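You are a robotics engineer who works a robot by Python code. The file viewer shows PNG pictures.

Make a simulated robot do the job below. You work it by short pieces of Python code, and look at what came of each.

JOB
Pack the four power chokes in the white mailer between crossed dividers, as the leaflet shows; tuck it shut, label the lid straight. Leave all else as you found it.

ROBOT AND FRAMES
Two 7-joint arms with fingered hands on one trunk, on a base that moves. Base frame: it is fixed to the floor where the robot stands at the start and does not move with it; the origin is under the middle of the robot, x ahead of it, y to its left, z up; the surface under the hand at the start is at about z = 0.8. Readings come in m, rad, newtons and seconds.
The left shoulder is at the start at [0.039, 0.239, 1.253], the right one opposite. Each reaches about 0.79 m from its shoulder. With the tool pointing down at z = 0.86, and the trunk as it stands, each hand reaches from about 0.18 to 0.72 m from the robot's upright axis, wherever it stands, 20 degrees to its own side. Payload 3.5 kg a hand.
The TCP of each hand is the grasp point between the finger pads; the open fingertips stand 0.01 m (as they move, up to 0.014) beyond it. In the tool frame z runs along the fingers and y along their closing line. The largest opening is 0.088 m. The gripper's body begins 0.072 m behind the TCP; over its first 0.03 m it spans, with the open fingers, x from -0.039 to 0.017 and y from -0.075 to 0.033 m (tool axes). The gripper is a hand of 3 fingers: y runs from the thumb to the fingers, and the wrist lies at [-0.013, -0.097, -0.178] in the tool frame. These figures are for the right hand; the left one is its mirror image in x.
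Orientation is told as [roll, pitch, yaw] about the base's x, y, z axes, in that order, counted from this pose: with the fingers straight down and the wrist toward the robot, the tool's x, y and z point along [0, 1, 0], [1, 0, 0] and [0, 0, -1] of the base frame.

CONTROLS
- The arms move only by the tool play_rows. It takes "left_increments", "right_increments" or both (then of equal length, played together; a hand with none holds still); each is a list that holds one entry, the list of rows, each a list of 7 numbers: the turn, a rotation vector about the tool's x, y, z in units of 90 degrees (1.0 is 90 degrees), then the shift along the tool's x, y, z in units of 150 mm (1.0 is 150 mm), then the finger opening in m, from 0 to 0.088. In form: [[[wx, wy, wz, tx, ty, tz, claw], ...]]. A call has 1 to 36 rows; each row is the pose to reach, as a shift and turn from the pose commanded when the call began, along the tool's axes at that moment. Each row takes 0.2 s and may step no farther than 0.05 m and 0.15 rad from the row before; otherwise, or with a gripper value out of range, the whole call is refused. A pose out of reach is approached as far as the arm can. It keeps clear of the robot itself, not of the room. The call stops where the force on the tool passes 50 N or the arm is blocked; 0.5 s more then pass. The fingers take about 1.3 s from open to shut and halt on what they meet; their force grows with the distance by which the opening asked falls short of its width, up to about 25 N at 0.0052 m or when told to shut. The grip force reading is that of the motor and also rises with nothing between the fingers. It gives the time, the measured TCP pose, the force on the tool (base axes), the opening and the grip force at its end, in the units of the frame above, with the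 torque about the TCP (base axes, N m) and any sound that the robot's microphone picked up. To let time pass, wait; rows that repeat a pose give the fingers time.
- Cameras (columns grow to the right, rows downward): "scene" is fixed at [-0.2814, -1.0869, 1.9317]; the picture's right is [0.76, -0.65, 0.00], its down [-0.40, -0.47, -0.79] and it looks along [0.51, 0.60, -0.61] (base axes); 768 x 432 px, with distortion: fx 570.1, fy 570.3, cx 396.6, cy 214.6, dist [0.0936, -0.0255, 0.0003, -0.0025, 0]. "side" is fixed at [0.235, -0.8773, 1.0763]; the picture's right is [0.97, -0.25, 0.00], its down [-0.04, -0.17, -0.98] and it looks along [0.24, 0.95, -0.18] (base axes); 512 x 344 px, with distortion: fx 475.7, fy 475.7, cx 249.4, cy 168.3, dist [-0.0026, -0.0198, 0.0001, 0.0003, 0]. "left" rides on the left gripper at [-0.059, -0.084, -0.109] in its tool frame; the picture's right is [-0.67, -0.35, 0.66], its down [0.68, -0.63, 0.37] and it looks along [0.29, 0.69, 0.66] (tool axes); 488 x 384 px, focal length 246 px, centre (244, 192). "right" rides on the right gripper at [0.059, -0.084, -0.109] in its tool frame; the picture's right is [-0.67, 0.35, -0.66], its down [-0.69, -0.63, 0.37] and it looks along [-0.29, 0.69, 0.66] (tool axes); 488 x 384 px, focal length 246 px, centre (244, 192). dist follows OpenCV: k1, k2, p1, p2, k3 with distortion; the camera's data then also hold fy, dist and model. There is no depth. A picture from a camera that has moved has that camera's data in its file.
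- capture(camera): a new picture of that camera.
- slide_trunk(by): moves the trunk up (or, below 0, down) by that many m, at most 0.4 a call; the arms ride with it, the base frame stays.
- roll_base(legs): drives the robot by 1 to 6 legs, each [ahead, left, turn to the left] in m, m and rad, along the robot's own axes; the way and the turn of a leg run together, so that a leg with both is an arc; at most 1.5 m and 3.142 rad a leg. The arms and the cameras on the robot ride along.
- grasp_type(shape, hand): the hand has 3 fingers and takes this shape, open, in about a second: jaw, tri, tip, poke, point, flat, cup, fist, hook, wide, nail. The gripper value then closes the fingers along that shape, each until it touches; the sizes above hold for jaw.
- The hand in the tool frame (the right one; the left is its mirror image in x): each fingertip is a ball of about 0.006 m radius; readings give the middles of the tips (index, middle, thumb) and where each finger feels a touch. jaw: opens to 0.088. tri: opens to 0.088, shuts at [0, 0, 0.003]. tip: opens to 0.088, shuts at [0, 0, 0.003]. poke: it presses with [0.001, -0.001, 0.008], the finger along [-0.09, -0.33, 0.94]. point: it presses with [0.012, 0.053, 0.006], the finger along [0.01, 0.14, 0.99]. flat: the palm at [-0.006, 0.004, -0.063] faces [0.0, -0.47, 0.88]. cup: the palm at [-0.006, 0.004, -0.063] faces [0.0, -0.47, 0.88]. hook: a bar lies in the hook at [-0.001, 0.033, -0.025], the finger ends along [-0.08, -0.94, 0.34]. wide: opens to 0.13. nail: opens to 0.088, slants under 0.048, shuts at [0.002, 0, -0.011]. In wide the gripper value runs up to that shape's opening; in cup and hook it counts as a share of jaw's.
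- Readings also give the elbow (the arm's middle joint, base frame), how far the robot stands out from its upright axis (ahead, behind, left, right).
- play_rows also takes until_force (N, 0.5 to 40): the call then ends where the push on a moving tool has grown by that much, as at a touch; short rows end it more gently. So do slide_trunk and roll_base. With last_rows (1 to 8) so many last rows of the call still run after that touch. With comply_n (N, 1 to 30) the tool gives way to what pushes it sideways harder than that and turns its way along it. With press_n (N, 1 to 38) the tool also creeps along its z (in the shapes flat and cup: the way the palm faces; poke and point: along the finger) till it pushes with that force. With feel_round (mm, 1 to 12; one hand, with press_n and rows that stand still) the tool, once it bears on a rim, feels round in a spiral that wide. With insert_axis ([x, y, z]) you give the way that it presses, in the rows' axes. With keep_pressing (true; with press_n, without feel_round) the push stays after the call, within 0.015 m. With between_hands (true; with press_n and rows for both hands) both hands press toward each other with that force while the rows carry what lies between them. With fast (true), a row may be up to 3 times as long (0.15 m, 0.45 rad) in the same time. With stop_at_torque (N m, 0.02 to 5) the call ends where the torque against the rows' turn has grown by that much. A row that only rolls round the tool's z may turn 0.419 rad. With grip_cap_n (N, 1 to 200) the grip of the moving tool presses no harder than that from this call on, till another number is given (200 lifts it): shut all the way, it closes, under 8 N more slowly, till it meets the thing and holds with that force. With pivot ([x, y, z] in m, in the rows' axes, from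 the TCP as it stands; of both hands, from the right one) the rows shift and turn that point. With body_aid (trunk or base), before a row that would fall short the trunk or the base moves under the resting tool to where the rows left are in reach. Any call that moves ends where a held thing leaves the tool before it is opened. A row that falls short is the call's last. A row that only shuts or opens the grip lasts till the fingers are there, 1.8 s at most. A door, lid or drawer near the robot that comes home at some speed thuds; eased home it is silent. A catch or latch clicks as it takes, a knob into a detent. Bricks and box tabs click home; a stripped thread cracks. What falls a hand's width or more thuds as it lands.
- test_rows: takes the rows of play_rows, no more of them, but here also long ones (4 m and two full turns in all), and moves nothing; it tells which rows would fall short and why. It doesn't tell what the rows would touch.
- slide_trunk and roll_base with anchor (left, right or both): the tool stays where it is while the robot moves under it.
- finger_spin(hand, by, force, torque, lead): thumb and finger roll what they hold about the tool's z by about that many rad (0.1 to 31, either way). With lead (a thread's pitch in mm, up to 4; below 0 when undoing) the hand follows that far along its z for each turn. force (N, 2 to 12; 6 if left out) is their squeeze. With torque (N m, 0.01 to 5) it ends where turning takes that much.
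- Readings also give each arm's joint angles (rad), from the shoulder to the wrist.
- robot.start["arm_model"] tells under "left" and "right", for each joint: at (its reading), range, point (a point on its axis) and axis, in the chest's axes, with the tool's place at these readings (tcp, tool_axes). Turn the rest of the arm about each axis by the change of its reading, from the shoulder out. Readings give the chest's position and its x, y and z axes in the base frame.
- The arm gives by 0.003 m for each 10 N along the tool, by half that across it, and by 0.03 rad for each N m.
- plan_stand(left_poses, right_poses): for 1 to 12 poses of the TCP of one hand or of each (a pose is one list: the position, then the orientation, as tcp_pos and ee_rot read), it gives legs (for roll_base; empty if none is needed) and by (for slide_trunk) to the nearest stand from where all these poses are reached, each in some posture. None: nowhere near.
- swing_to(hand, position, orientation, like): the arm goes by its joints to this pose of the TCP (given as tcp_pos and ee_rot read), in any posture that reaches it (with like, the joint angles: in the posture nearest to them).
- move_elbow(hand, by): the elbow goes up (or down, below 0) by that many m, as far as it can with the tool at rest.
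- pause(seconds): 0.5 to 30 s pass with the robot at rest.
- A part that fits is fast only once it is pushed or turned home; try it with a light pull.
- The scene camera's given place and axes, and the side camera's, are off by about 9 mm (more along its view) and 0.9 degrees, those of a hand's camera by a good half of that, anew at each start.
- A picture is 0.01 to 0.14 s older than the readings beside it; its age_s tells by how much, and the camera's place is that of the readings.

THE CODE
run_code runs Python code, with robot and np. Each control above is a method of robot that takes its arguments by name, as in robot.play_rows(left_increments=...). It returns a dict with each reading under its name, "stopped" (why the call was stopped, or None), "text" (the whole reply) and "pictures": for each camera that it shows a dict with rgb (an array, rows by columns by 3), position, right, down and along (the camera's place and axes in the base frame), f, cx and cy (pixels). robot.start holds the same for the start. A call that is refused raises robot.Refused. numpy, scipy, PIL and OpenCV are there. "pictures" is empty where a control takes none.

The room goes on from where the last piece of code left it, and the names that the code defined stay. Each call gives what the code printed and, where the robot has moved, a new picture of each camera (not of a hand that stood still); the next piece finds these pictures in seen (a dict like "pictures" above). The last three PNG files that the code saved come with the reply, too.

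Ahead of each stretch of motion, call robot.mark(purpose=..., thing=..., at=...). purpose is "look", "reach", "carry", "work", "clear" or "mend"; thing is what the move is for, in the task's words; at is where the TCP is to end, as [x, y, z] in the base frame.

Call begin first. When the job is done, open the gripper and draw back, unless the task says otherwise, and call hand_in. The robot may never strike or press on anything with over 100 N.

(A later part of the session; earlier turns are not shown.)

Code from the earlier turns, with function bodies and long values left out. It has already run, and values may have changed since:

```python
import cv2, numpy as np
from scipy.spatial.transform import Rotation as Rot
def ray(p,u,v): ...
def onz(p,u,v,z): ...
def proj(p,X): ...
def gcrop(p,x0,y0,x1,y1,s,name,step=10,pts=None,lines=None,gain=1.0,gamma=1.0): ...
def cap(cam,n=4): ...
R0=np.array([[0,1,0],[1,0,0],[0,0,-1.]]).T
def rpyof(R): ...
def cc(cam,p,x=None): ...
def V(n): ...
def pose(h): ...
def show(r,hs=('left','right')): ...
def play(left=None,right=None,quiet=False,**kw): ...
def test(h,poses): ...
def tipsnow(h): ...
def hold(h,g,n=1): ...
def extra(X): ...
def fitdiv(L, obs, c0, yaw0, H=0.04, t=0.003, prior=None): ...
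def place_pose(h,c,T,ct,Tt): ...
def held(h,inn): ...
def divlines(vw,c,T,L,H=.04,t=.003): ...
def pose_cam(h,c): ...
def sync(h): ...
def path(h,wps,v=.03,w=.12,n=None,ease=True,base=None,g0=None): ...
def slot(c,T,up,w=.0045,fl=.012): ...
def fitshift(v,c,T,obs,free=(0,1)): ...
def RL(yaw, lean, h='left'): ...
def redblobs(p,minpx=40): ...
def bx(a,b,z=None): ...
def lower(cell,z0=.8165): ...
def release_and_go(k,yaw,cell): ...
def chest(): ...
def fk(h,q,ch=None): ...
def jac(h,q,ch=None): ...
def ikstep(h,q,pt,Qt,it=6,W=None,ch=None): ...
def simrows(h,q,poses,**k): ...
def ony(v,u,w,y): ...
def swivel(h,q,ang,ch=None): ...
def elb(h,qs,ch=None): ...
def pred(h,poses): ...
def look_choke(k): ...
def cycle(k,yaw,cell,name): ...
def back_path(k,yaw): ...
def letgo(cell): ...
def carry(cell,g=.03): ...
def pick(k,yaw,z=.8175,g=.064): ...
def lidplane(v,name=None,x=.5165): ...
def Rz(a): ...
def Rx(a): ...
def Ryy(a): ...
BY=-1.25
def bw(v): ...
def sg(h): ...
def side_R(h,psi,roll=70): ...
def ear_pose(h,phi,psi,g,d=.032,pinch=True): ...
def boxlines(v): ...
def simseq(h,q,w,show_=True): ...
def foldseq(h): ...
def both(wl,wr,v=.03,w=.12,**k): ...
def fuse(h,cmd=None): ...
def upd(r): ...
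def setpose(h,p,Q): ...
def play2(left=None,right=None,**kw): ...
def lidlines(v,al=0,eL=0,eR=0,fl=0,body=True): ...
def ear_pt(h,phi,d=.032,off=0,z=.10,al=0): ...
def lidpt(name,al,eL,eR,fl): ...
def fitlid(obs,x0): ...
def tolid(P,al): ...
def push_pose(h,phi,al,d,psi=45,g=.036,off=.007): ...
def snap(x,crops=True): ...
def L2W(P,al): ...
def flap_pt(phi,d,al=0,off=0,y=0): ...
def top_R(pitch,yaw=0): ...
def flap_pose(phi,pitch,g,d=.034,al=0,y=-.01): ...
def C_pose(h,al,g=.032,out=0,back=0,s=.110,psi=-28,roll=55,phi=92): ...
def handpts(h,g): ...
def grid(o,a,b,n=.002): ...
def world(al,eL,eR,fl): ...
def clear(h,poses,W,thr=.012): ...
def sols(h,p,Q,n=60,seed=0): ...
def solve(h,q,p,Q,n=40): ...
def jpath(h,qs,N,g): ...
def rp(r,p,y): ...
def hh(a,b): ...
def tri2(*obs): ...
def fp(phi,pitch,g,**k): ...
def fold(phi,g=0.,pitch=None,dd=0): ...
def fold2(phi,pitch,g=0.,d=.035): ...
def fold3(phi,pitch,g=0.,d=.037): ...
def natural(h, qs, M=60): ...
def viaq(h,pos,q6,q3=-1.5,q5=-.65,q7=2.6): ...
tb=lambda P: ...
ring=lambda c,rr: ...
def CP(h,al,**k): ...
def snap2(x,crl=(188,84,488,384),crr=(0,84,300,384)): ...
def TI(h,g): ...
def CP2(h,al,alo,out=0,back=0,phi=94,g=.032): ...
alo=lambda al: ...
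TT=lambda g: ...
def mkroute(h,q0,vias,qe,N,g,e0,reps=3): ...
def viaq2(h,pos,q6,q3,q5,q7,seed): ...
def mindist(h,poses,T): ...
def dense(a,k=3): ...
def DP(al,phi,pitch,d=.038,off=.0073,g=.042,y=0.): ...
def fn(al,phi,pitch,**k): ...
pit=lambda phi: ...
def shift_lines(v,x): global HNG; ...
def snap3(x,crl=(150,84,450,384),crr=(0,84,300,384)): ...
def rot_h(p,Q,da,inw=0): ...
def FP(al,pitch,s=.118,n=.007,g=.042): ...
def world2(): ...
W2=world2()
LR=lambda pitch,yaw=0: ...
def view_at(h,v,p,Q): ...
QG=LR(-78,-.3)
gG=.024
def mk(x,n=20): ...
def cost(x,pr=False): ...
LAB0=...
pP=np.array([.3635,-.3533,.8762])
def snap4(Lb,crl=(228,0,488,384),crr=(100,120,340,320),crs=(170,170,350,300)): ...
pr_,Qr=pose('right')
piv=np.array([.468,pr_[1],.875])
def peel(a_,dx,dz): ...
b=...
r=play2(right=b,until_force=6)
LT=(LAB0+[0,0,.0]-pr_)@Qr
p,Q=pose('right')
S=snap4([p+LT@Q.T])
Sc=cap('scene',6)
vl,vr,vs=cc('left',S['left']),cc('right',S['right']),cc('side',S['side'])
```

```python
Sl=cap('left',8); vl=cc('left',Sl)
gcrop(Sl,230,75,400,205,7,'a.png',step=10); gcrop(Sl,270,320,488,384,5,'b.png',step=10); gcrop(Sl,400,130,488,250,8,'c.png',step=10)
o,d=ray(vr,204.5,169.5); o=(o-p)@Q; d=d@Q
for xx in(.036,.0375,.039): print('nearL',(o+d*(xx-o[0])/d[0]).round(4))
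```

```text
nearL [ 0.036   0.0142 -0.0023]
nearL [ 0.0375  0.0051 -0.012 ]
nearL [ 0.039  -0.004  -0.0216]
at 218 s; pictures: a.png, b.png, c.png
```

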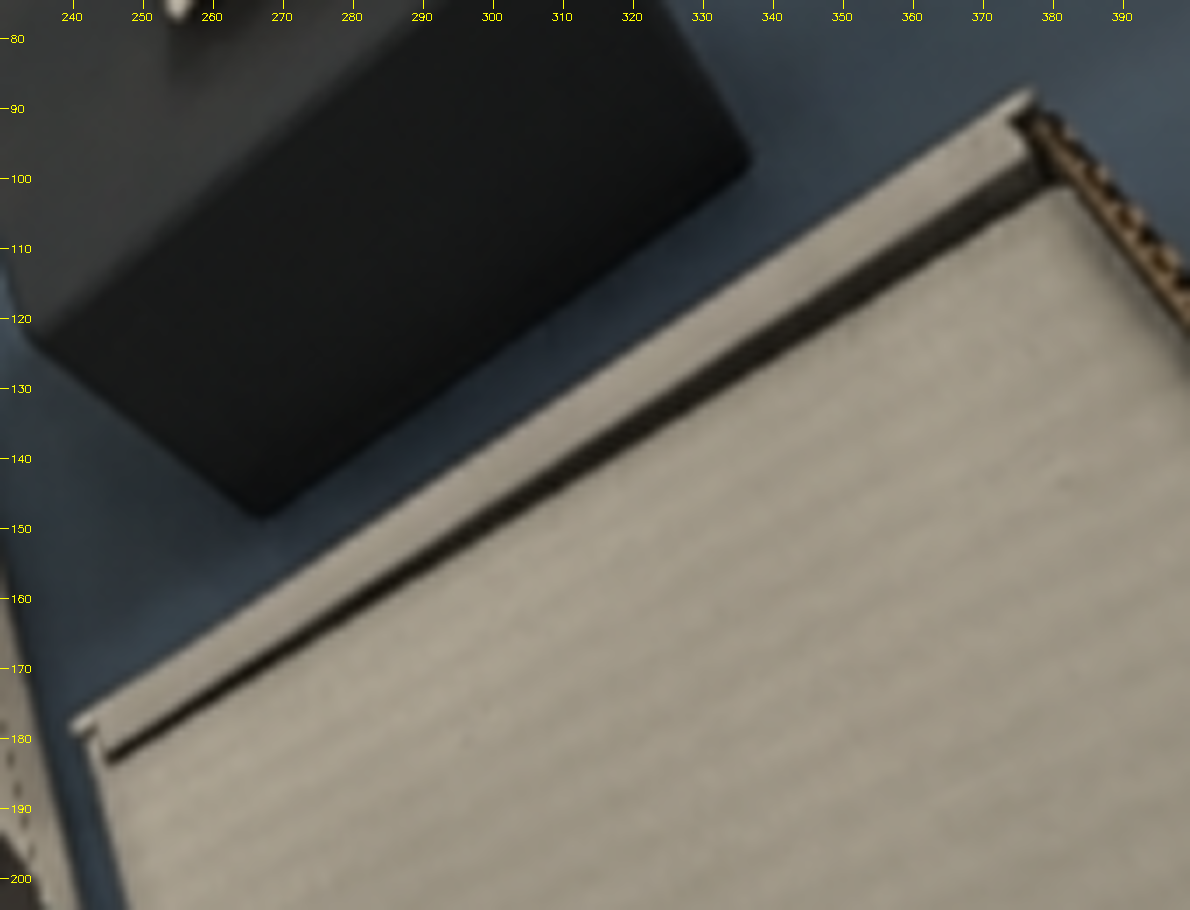

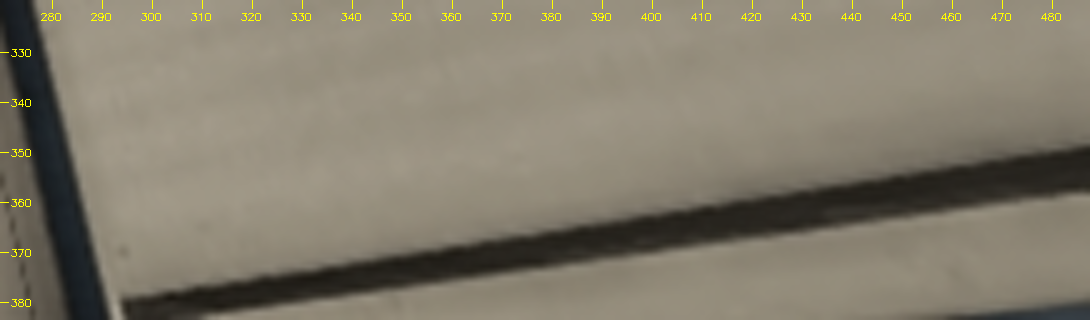

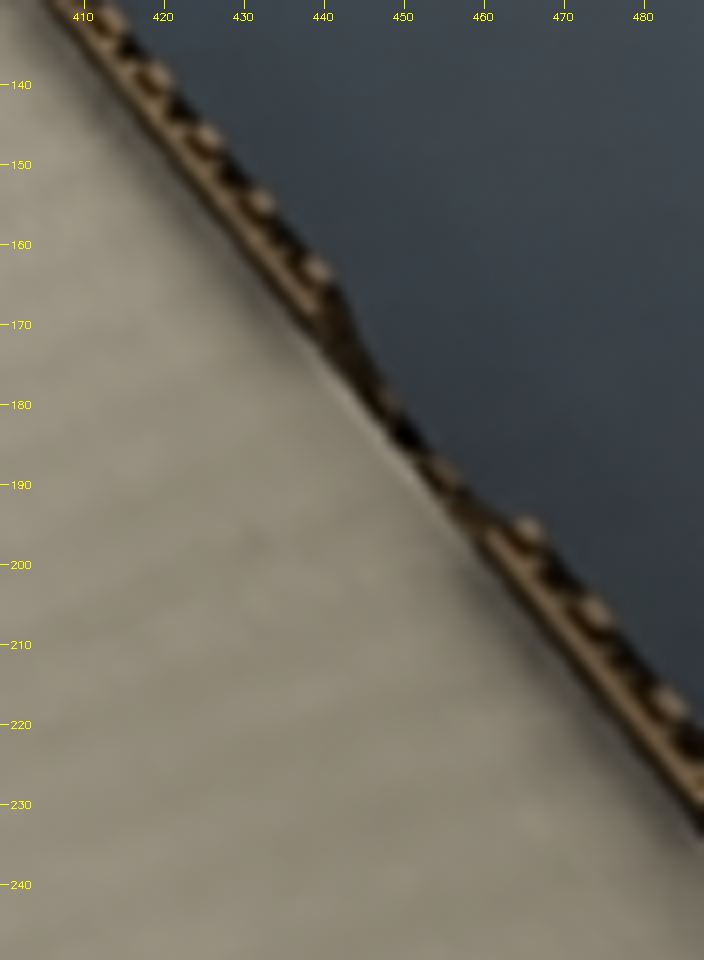

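```python
Z=.855
E={'R_out':[(240,177),(376.5,87)],'R_in':[(244.5,181.5),(375.5,97)],'L_in':[(310,383),(487,358)],'F_in':[(381,99),(438,169.5),(487,229.5)],'back':[(242,181),(247.5,203),(279,330),(291.5,381)],'notch':[(440.5,166),(464,196)]}
for k,v in E.items(): print(k,[onz(vl,u,w,Z).round(4)[:2].tolist() for u,w in v],[tb(onz(vl,u,w,Z))[:2].tolist() for u,w in v])
```

```text
R_out [[0.5177, -0.2366], [0.3593, -0.2306]] [[0.0014, -0.1041], [-0.1571, -0.1016]]
R_in [[0.5134, -0.2272], [0.3646, -0.2221]] [[-0.003, -0.0948], [-0.152, -0.0929]]
L_in [[0.5054, -0.0403], [0.4007, -0.0379]] [[-0.0151, 0.0919], [-0.1198, 0.092]]
F_in [[0.3625, -0.217], [0.3639, -0.1399], [0.3645, -0.0949]] [[-0.1542, -0.0878], [-0.1544, -0.0108], [-0.1548, 0.0343]]
back [[0.5164, -0.2299], [0.5169, -0.1999], [0.5192, -0.0771], [0.52, -0.0433]] [[0.0001, -0.0974], [-0.0001, -0.0674], [-0.0005, 0.0554], [-0.0005, 0.0892]]
notch [[0.3615, -0.1413], [0.3624, -0.1172]] [[-0.1568, -0.0123], [-0.1564, 0.0119]]
at 218 s; pictures: none, as the robot has not moved
```

```python
def LQ(pitch,roll=0,yaw=0):
    # roll about the label's long axis (about the tool's z), then pitch and yaw
    return Rz(yaw)@Ryy(pitch)@R0@Rot.from_rotvec([0,0,np.radians(roll)]).as_matrix()
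print((LQ(-75,-8)@[1,0,0]).round(3),'tool x should dip')
pH=np.array([.392,-.1305,.906]); QH=LQ(-75,-8,BY+1.5)
b=path('right',[(np.array([.346,-.347,.925]),LQ(-73,-4,0),0.,.008),(np.array([.368,-.25,.925]),LQ(-75,-8,0),0.),(pH,QH,0.,.016)],v=.02,w=.08); print(len(b))
pred('right',b); clear('right',b,W2,thr=.025); hh(hold('left',0.,len(b)),b)
robot.mark(purpose='carry',thing='label onto the lid',at=[float(x) for x in pH])
r=play2(right=b)
TGT=np.array([bw([-.0772+sx*.05725,-.0005+sy*.03815,.0005-.003*(sx<0)]) for sx,sy in((-1,1),(-1,-1),(1,-1),(1,1),(-1,1))])
S=snap4([TGT],crl=(228,60,488,384),crs=(170,160,350,280))
```

```text
[-0.036  0.99  -0.134] tool x should dip
17
pred elbow y -0.585 -0.412 z min 0.876 end [ 0.063  -0.4116  0.876 ] margin [1.31 0.7  1.57 0.37 1.7  1.61 0.79]
right {('thumb', 'label'): (0.0244, 0)}
hand-hand (np.float64(0.06), 'index', 'middle')
t 221.9 stopped: None
right [ 0.3929 -0.1296  0.9067] [-27.5 -73.1  28.8] F [-0.2, 0.1, -0.2] T [0.02, -0.03, -0.01] w 0.0 gf 9.9 q [0.522, 0.293, -0.995, 1.677, -1.171, -1.248, 1.939]
right_touch: [[0.0056, 0.0009, 0.0031], [-0.0086, -0.0009, 0.0026], [-0.0006, -0.0004, 0.0034]] | right joints allow a turn about the tool's z of: [0.873, -3.665] | stops so far: 1
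at 223 s; pictures: scene, right, side, a.png, b.png, c.png
```

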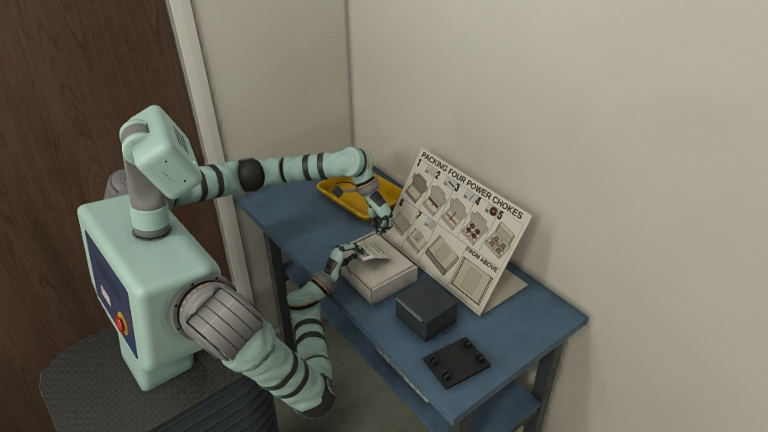

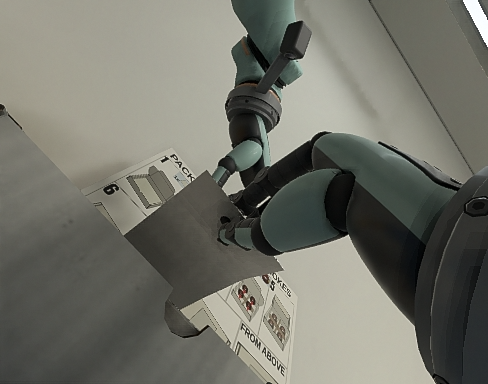

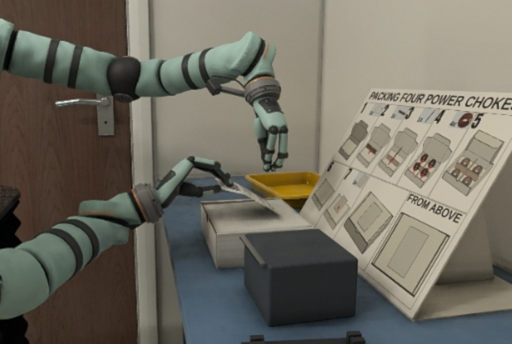

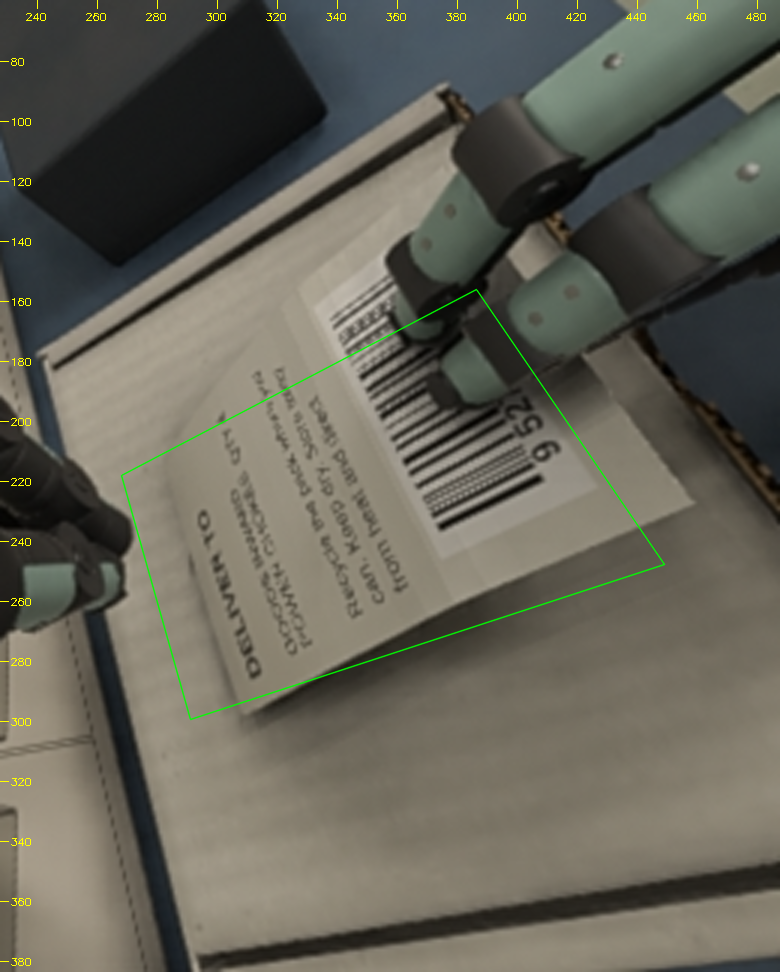

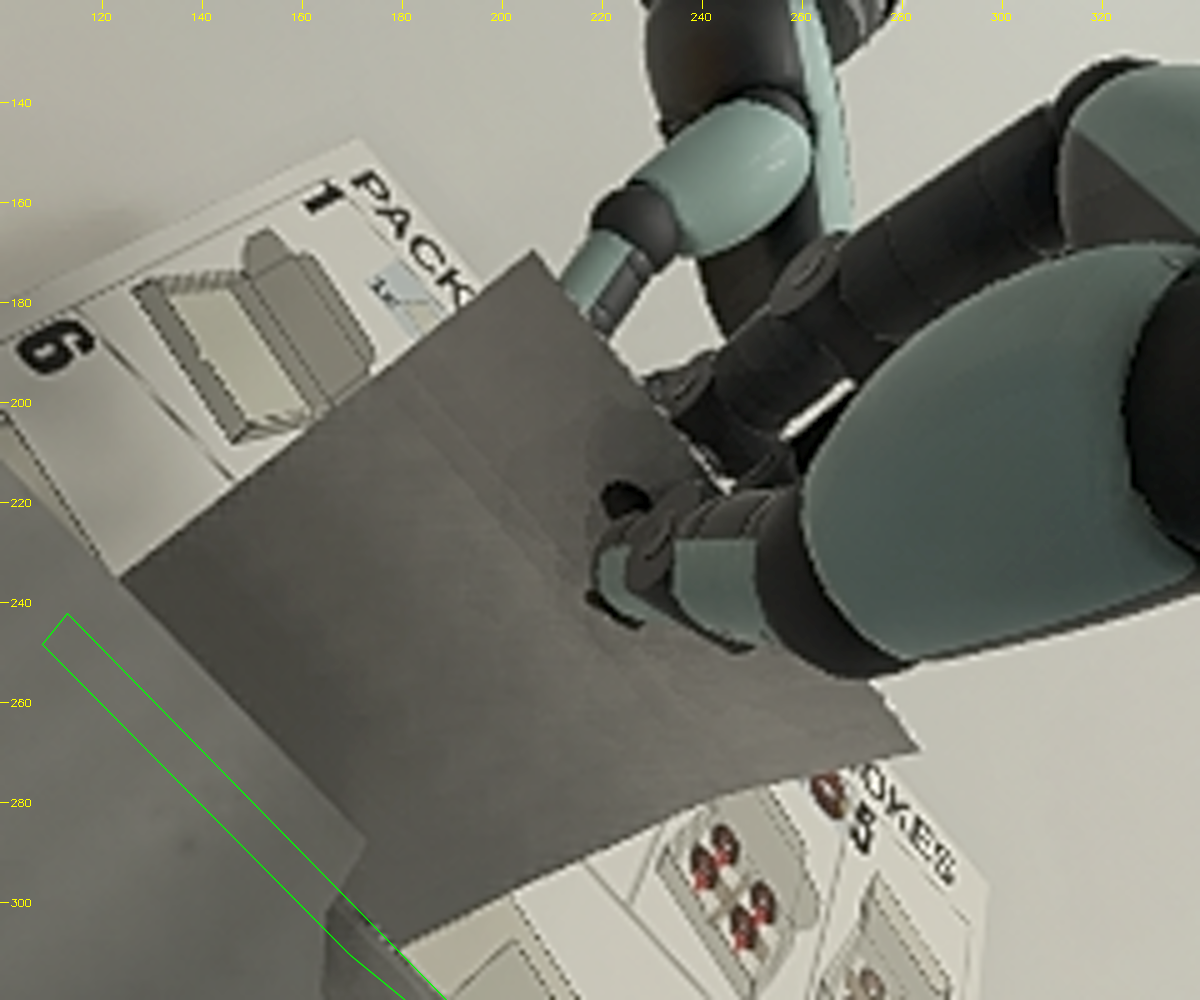

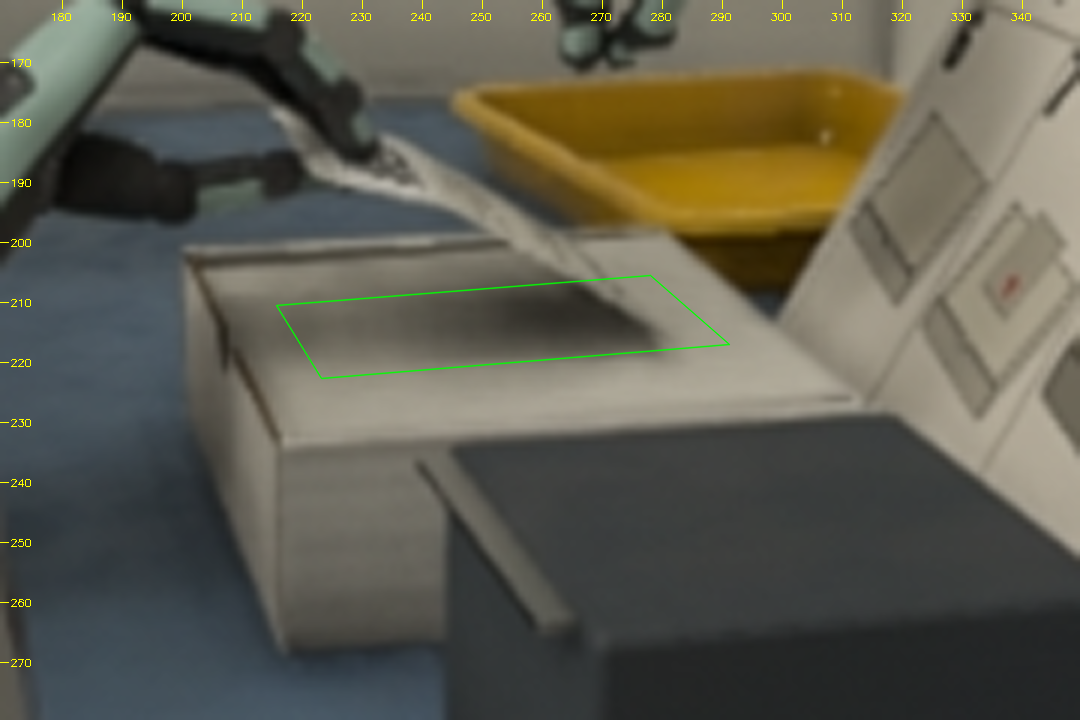

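```python
Sl=cap('left',10); Ss=cap('side',10); Sc=cap('scene',10)
def enh(p,lo,hi):
    return np.clip((p['rgb'].astype(float)-lo)/(hi-lo)*255,0,255).astype(np.uint8)
gcrop(enh(Sl,90,185),262,100,472,315,5,'a.png',step=10); gcrop(enh(Ss,60,200),205,170,305,230,12,'c.png',step=10); gcrop(enh(Sc,60,200),345,225,410,280,16,'b.png',step=10)
```

```text
at 228 s; pictures: a.png, c.png, b.png
```

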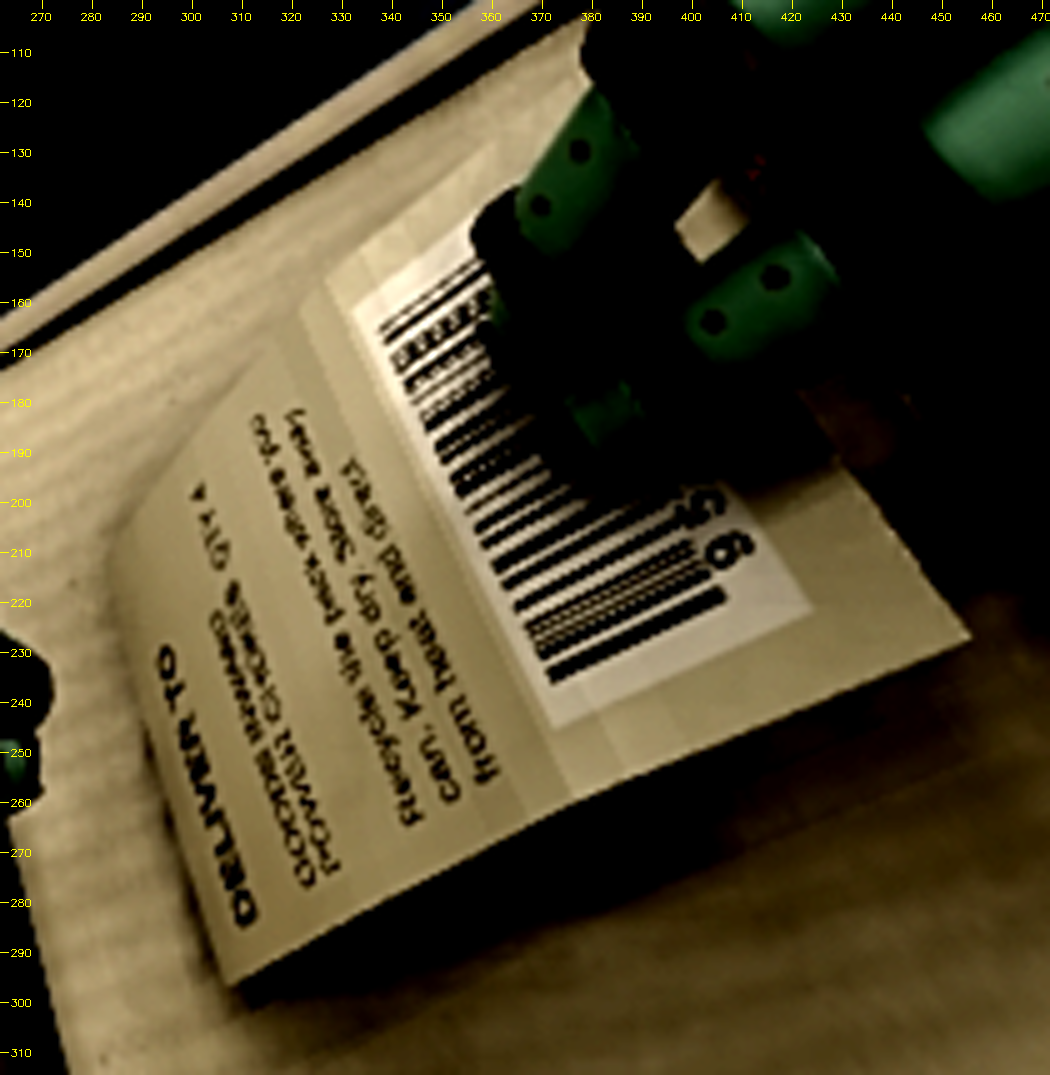

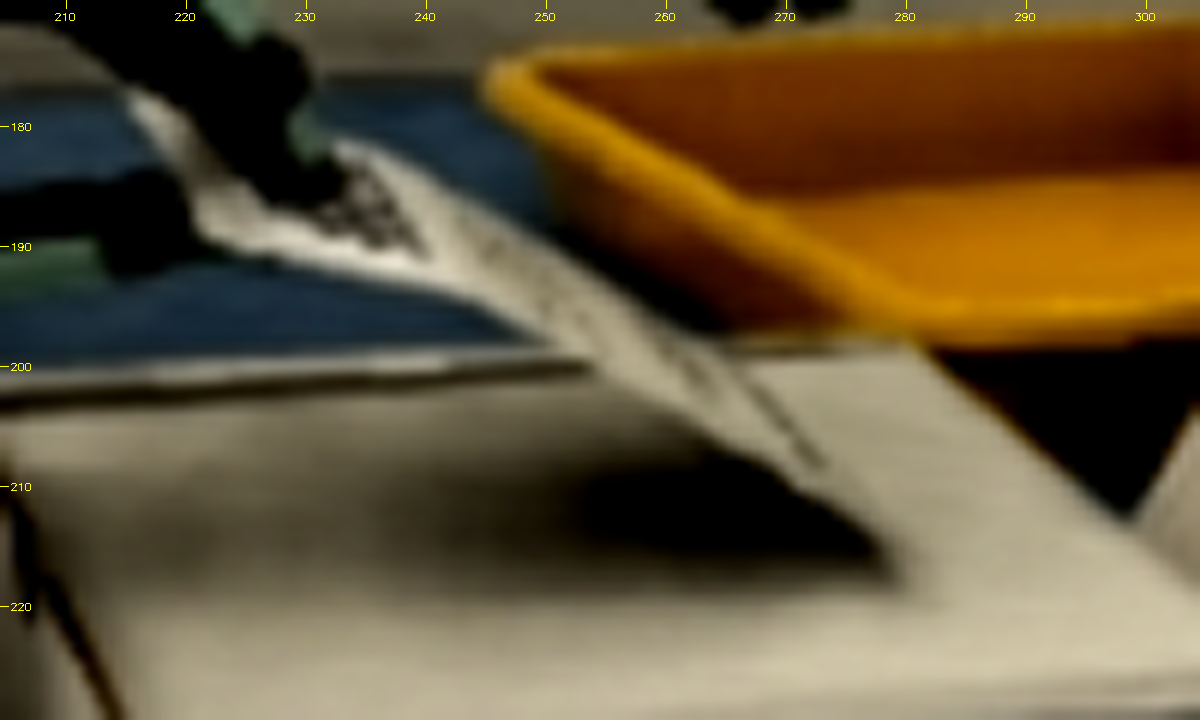

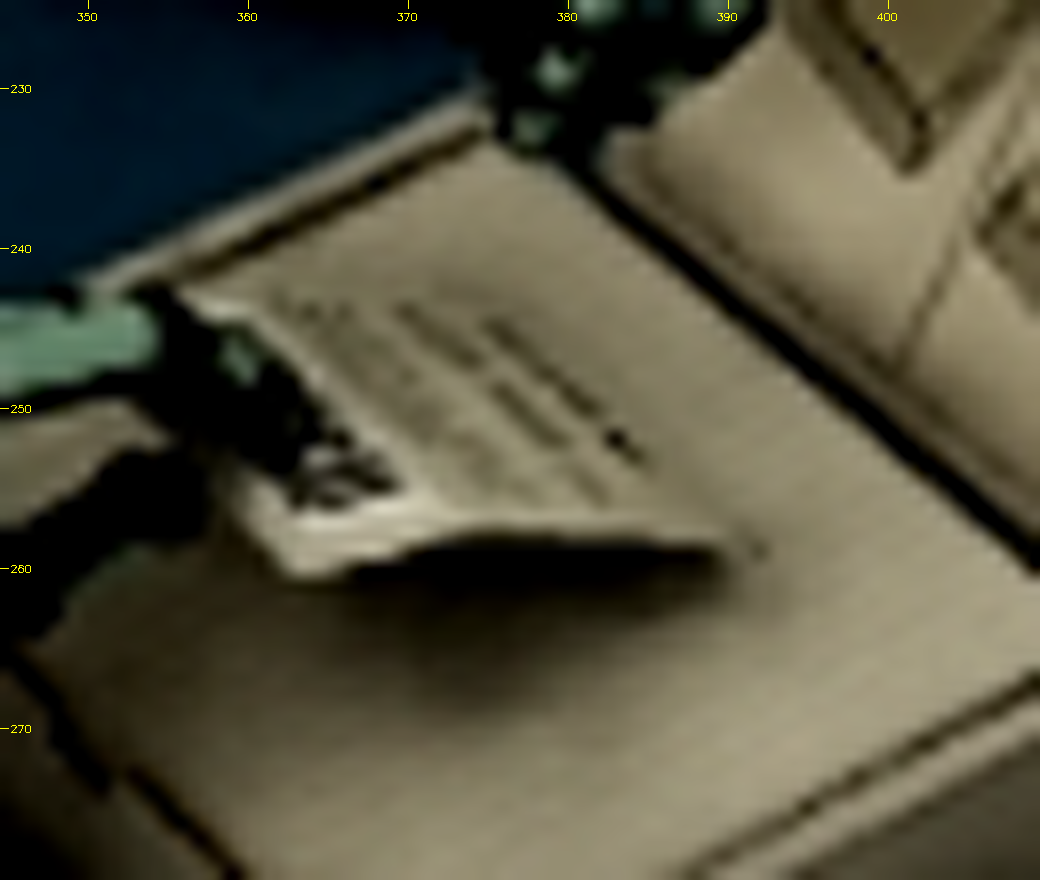

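```python
vl,vr,vs,vc=cc('left',Sl),cc('right',S['right']),cc('side',Ss),cc('scene',Sc); p,Q=pose('right')
for n,o in [('nearL',((vl,(456,227)),(vr,(206,169.3)),(vs,(215.3,177)))),('nearR',((vl,(360.5,128)),(vr,(283.5,269.5)),(vs,(221,189)))),('farR',((vl,(283,208)),(vs,(279,213.5)))),('farR2',((vl,(283,208)),(vc,(391,258.5)))),('kneeL',((vl,(374,260.5)),(vs,(236,182.5)))),('kneeR',((vl,(325.5,155.5)),(vs,(244,194.5))))]:
    P,res=tri2(*o); print(n,P.round(4),tb(P),((P-p)@Q).round(4),res)
for z in(.8555,.858,.861,.864,.868):
    A=onz(vl,307.8,297,z); B=onz(vl,283,208,z); print(z,tb(A),tb(B),np.linalg.norm(A-B).round(4),proj(vs,np.array([A,B])).round(1).tolist())
print([tb(x) for x in TGT[:4]])
```

```text
nearL [ 0.3809 -0.0915  0.9105] [-0.1385  0.038   0.0555] [ 0.0385  0.0066 -0.0121] [-1.1 -1.7 -1.8 -2.  -2.2  1.1]
nearR [ 0.3862 -0.1689  0.9077] [-0.1314 -0.0392  0.0527] [-0.038  -0.0054 -0.0067] [ 1.4 -6.5 -6.1 -0.4  4.   0.1]
farR [ 0.4766 -0.1686  0.8617] [-0.0411 -0.037   0.0067] [-0.0354 -0.0262  0.0925] [-0.2  0.  -0.3  0.2]
farR2 [ 0.4763 -0.1685  0.8617] [-0.0414 -0.0369  0.0067] [-0.0353 -0.0263  0.0923] [ 0.  -0.   0.1 -0.1]
kneeL [ 0.42   -0.0916  0.9007] [-0.0994  0.0388  0.0457] [0.0381 0.0072 0.0282] [-0.3  0.1 -1.   0.2]
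kneeR [ 0.4167 -0.1689  0.8972] [-0.101  -0.0386  0.0422] [-0.0379 -0.0076  0.0255] [-0.2  0.  -0.4  0.1]
0.8555 [-0.0349  0.0398  0.0005] [-0.0386 -0.0403  0.0005] 0.0801 [[269.7, 205.6], [280.7, 217.8]]
0.858 [-0.036   0.0401  0.003 ] [-0.0397 -0.0389  0.003 ] 0.0791 [[269.1, 204.2], [279.8, 216.1]]
0.861 [-0.0374  0.0405  0.006 ] [-0.041  -0.0373  0.006 ] 0.0779 [[268.3, 202.6], [278.8, 214.1]]
0.864 [-0.0388  0.0409  0.009 ] [-0.0423 -0.0357  0.009 ] 0.0767 [[267.6, 201.0], [277.8, 212.2]]
0.868 [-0.0406  0.0414  0.013 ] [-0.0441 -0.0335  0.013 ] 0.075 [[266.5, 198.8], [276.4, 209.5]]
[array([-0.1345,  0.0376, -0.0025]), array([-0.1344, -0.0387, -0.0025]), array([-0.02  , -0.0386,  0.0005]), array([-0.0199,  0.0376,  0.0005])]
at 228 s; pictures: none, as the robot has not moved
```

```python
from scipy.ndimage import map_coordinates, gaussian_filter1d
def edge(pic,A,B,n=25,w=3.,ch=None):
    im=pic['rgb'].astype(float).mean(2); A=np.array(A,float);B=np.array(B,float); d=(B-A)/np.linalg.norm(B-A); nn=np.array([-d[1],d[0]]); ts=np.arange(-w,w+.01,.1); P=[];G=[]
    for t in np.linspace(0,1,n):
        c=A+(B-A)*t; pr=np.mean([map_coordinates(im,(c[None]+ts[:,None]*nn+k*d).T[::-1],order=3) for k in(-1.5,-.75,0,.75,1.5)],0); P.append(c); G.append(np.gradient(gaussian_filter1d(pr,5)))
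    G=np.array(G); sgn=np.sign(G.mean(0)[np.abs(G.mean(0)).argmax()]); off=ts[(G*sgn).argmax(1)]; t=np.linspace(0,1,n); k=np.ones(n,bool)
    for _ in range(3):
        co=np.polyfit(t[k],off[k],1); e=off-np.polyval(co,t); k=np.abs(e)<max(.25,2*np.median(np.abs(e)))
    return A+nn*np.polyval(co,0),B+nn*np.polyval(co,1),e[k].std(),k.sum()
def nrm(v,A,B):
    n=np.cross(ray(v,*A)[1],ray(v,*B)[1]); return n/np.linalg.norm(n)
Sr=cap('right',6); vr=cc('right',Sr); N=[]
for nm,pic,v,A,B in [('patch far',Sl,vl,(334,165),(371,242)),('near',Sl,vl,(454,224),(432,194)),('far',Sl,vl,(306.5,293),(290,243)),('near r',Sr,vr,(208,172),(228,196)),('near r2',Sr,vr,(208,172),(281.5,267))][:4]:
    a_,b_,sd_,k=edge(pic,A,B); print(nm,a_.round(1),b_.round(1),round(sd_,2),k); N.append(nrm(v,a_,b_))
N[3]=nrm(vr,(206,169.3),(283.5,269.5)); N=np.array(N)
for idx in([0,1,2],[0,1,2,3],[0,3],[2,3]):
    c=np.linalg.svd(N[idx])[2][-1]; c*=np.sign(c[1]); c=Rz(-BY)@c; print(idx,'yaw',np.degrees(-np.arctan2(c[0],c[1])).round(2),'roll',np.degrees(np.arcsin(c[2])).round(2))
for nm,A,B in [('left near',(452,229),(385,256)),('left far',(362,267),(311,295.5)),('patch left',(376,244),(421,222.5))]:
    a_,b_,sd_,k=edge(Sl,A,B); print(nm,a_.round(1),b_.round(1),round(sd_,2),k)
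    n=Rz(-BY)@nrm(vl,a_,b_); c=np.linalg.svd(N)[2][-1]; c*=np.sign(c[1]); c=Rz(-BY)@c; l=np.cross(n,c); l*=np.sign(l[0])/np.linalg.norm(l); print('   slope',np.degrees(np.arcsin(l[2])).round(1),l.round(3))
```

```text
patch far [336.  164.1] [373.3 240.9] 0.04 23
near [453.8 224.1] [431.9 194.1] 0.13 22
far [305.4 293.4] [290.2 242.9] 0.09 22
near r [208.2 171.9] [227.9 196.1] 0.17 16
[0, 1, 2] yaw -0.63 roll 1.58
[0, 1, 2, 3] yaw -0.43 roll 2.66
[0, 3] yaw -0.94 roll 3.13
[2, 3] yaw 0.1 roll 2.55
left near [452. 229.] [385.2 256.5] 0.06 25
   slope -14.1 [ 0.97   0.004 -0.244]
left far [362.3 267.6] [310.8 295.1] 0.13 25
   slope -31.9 [ 0.849  0.018 -0.528]
patch left [375.9 243.7] [421.3 223.1] 0.05 25
   slope -13.3 [ 0.973  0.003 -0.231]
at 230 s; pictures: none, as the robot has not moved
```

```python
p,Q=pose('right'); tpn=np.array([0,0,.003]); c0=p+Q@tpn; print(tb(c0))
Q1=Rz(BY+.4)@Rx(-2.5)@Rz(-BY)@Q; c1=c0+Rz(BY)@np.array([.0165,0,.001])
b=path('right',[(c1-Q1@tpn,Q1,0.)],n=7)
robot.mark(purpose='carry',thing='label onto the lid',at=[float(x) for x in b[-1][0]])
r=play2(right=b)
Sl=cap('left',8); Ss=cap('side',8); vl=cc('left',Sl); vs=cc('side',Ss)
gcrop(enh(Sl,70,190),250,110,470,320,5,'a.png',step=10,lines=[proj(vl,TGT)]); gcrop(enh(Ss,60,200),205,170,305,230,12,'c.png',step=10,lines=[proj(vs,TGT)])
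```

```text
[-0.1231 -0.0006  0.0504]
t 231.9 stopped: None
right [ 0.4078 -0.1311  0.9067] [-34.1 -71.6  35.4] F [-0.6, 0.6, -0.2] T [-0.03, 0.03, 0.01] w 0.0 gf 10.0 q [0.559, 0.305, -0.983, 1.651, -1.15, -1.208, 1.906]
right_touch: [[0.0047, 0.0016, 0.0031], [-0.009, -0.0012, 0.003], [-0.0014, 0.0003, 0.0026]] | right joints allow a turn about the tool's z of: [0.873, -3.491] | stops so far: 1
at 233 s; pictures: scene, right, side, a.png, c.png
```

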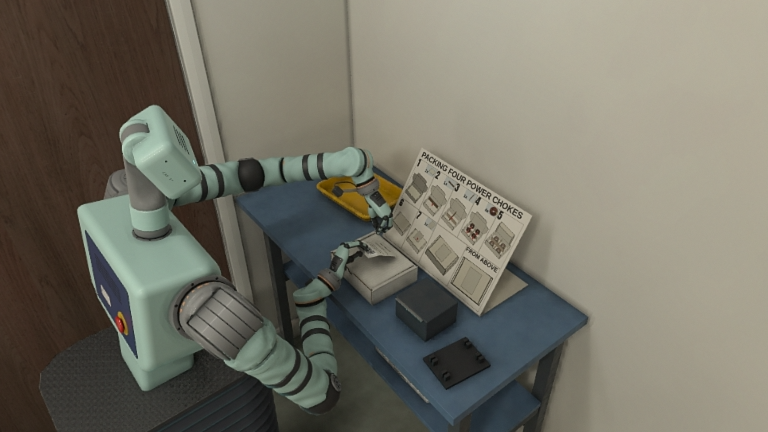

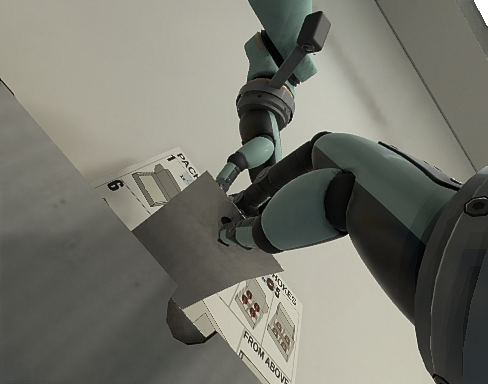

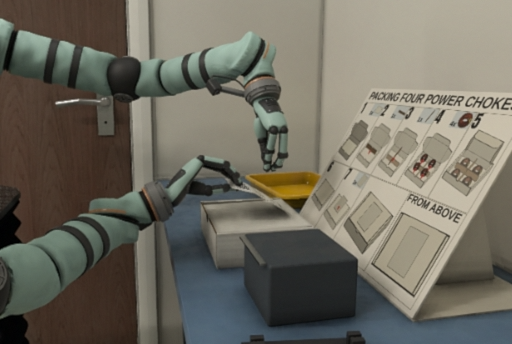

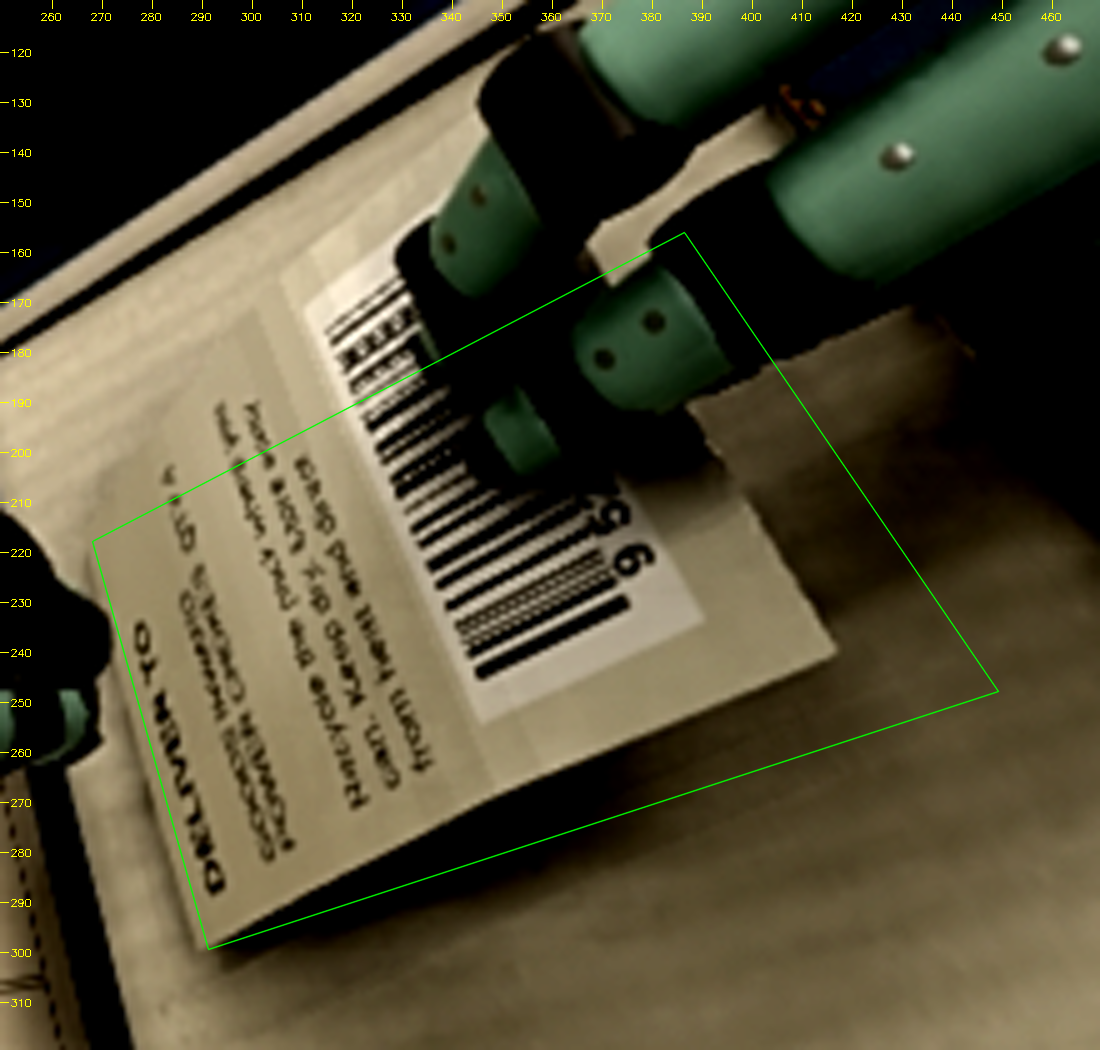

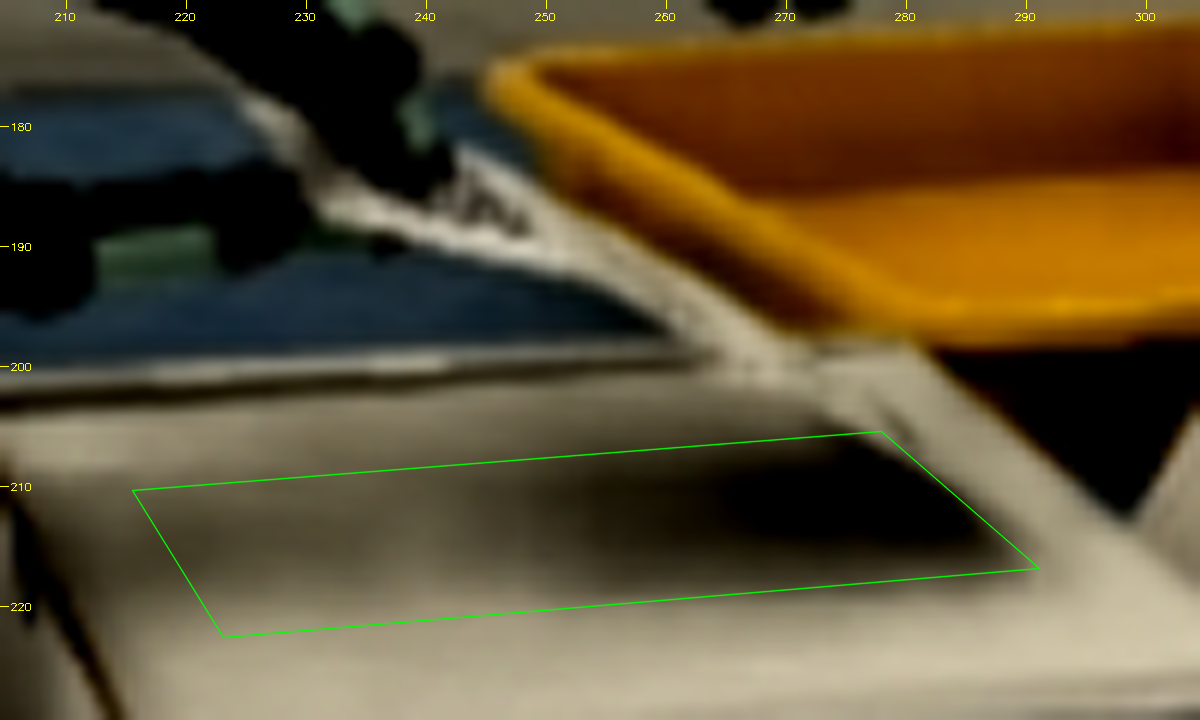

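```python
p,Q=pose('right'); c0=p+Q@tpn; cb=tb(c0); print(cb, 'nearL',tb(onz(vl,417,240,.855+.0555)),'farL',tb(onz(vl,289.5,299.5,.862)))
def lay(x,h,dp,g=0.):
    Qn=Rz(BY)@Ryy(dp)@Rz(-BY)@Q; return bw([x,cb[1],h])-Qn@tpn,Qn,g
W3={k:W2[k] for k in('box','table')}
for h_,dp in((.026,5),(.023,8),(.021,10),(.020,13)):
    print(h_,dp); clear('right',[lay(-.116,h_,dp)],W3,thr=.03)
b=[lay(*x) for x in((-.1064,.050,0),(-.106,.047,0),(-.1063,.044,.3),(-.1085,.041,1),(-.1105,.0375,2),(-.1122,.034,3.5),(-.1137,.030,5),(-.1148,.0265,6.5),(-.1155,.024,7.6),(-.1157,.023,8))]
pred('right',b)
```

```text
[-0.1069 -0.0014  0.0512] nearL [-0.1225  0.0383  0.0555] farL [-0.0219  0.0382  0.007 ]
0.026 5
right {('middle', 'box'): (0.0256, 0), ('index', 'box'): (0.0232, 0), ('thumb', 'box'): (0.0076, 0), ('camera', 'table'): (0.0187, 0)}
0.023 8
right {('middle', 'box'): (0.0224, 0), ('index', 'box'): (0.0201, 0), ('thumb', 'box'): (0.0068, 0), ('camera', 'table'): (0.0238, 0)}
0.021 10
right {('middle', 'box'): (0.0203, 0), ('index', 'box'): (0.018, 0), ('thumb', 'box'): (0.0063, 0), ('camera', 'table'): (0.0272, 0)}
0.02 13
right {('middle', 'box'): (0.0191, 0), ('index', 'box'): (0.0169, 0), ('thumb', 'box'): (0.0064, 0)}
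pred elbow y -0.412 -0.411 z min 0.875 end [ 0.0601 -0.4119  0.8752] margin [1.67 0.7  1.58 0.84 1.7  1.66 1.06]
at 233 s; pictures: none, as the robot has not moved
```

```python
b=[(x[0]+[0,-.0003,0],x[1],x[2]) for x in b]
robot.mark(purpose='carry',thing='label: lay it on the lid, far edge first',at=[float(x) for x in b[-1][0]])
r=play2(right=b,until_force=4)
def look(lo=70,hi=190):
    global Sl,Ss,vl,vs
    Sl=cap('left',8); Ss=cap('side',8); vl=cc('left',Sl); vs=cc('side',Ss)
    gcrop(enh(Sl,lo,hi),250,110,470,320,5,'a.png',step=10,lines=[proj(vl,TGT)]); gcrop(enh(Ss,60,200),200,180,305,240,11,'c.png',step=10,lines=[proj(vs,TGT)])
look()
```

```text
t 235.8 stopped: None
right [ 0.3989 -0.1303  0.8791] [-22.7 -64.7  25. ] F [-0.4, 0.3, 0.5] T [0.02, 0.04, -0.02] w 0.0 gf 9.8 q [0.522, 0.302, -0.981, 1.688, -1.014, -1.189, 1.81]
right_touch: [[0.0057, 0.0024, 0.0029], [-0.009, -0.001, 0.003], [-0.0008, 0.0, 0.003]] | right joints allow a turn about the tool's z of: [0.698, -2.967] | stops so far: 1
at 237 s; pictures: scene, right, side, a.png, c.png
```

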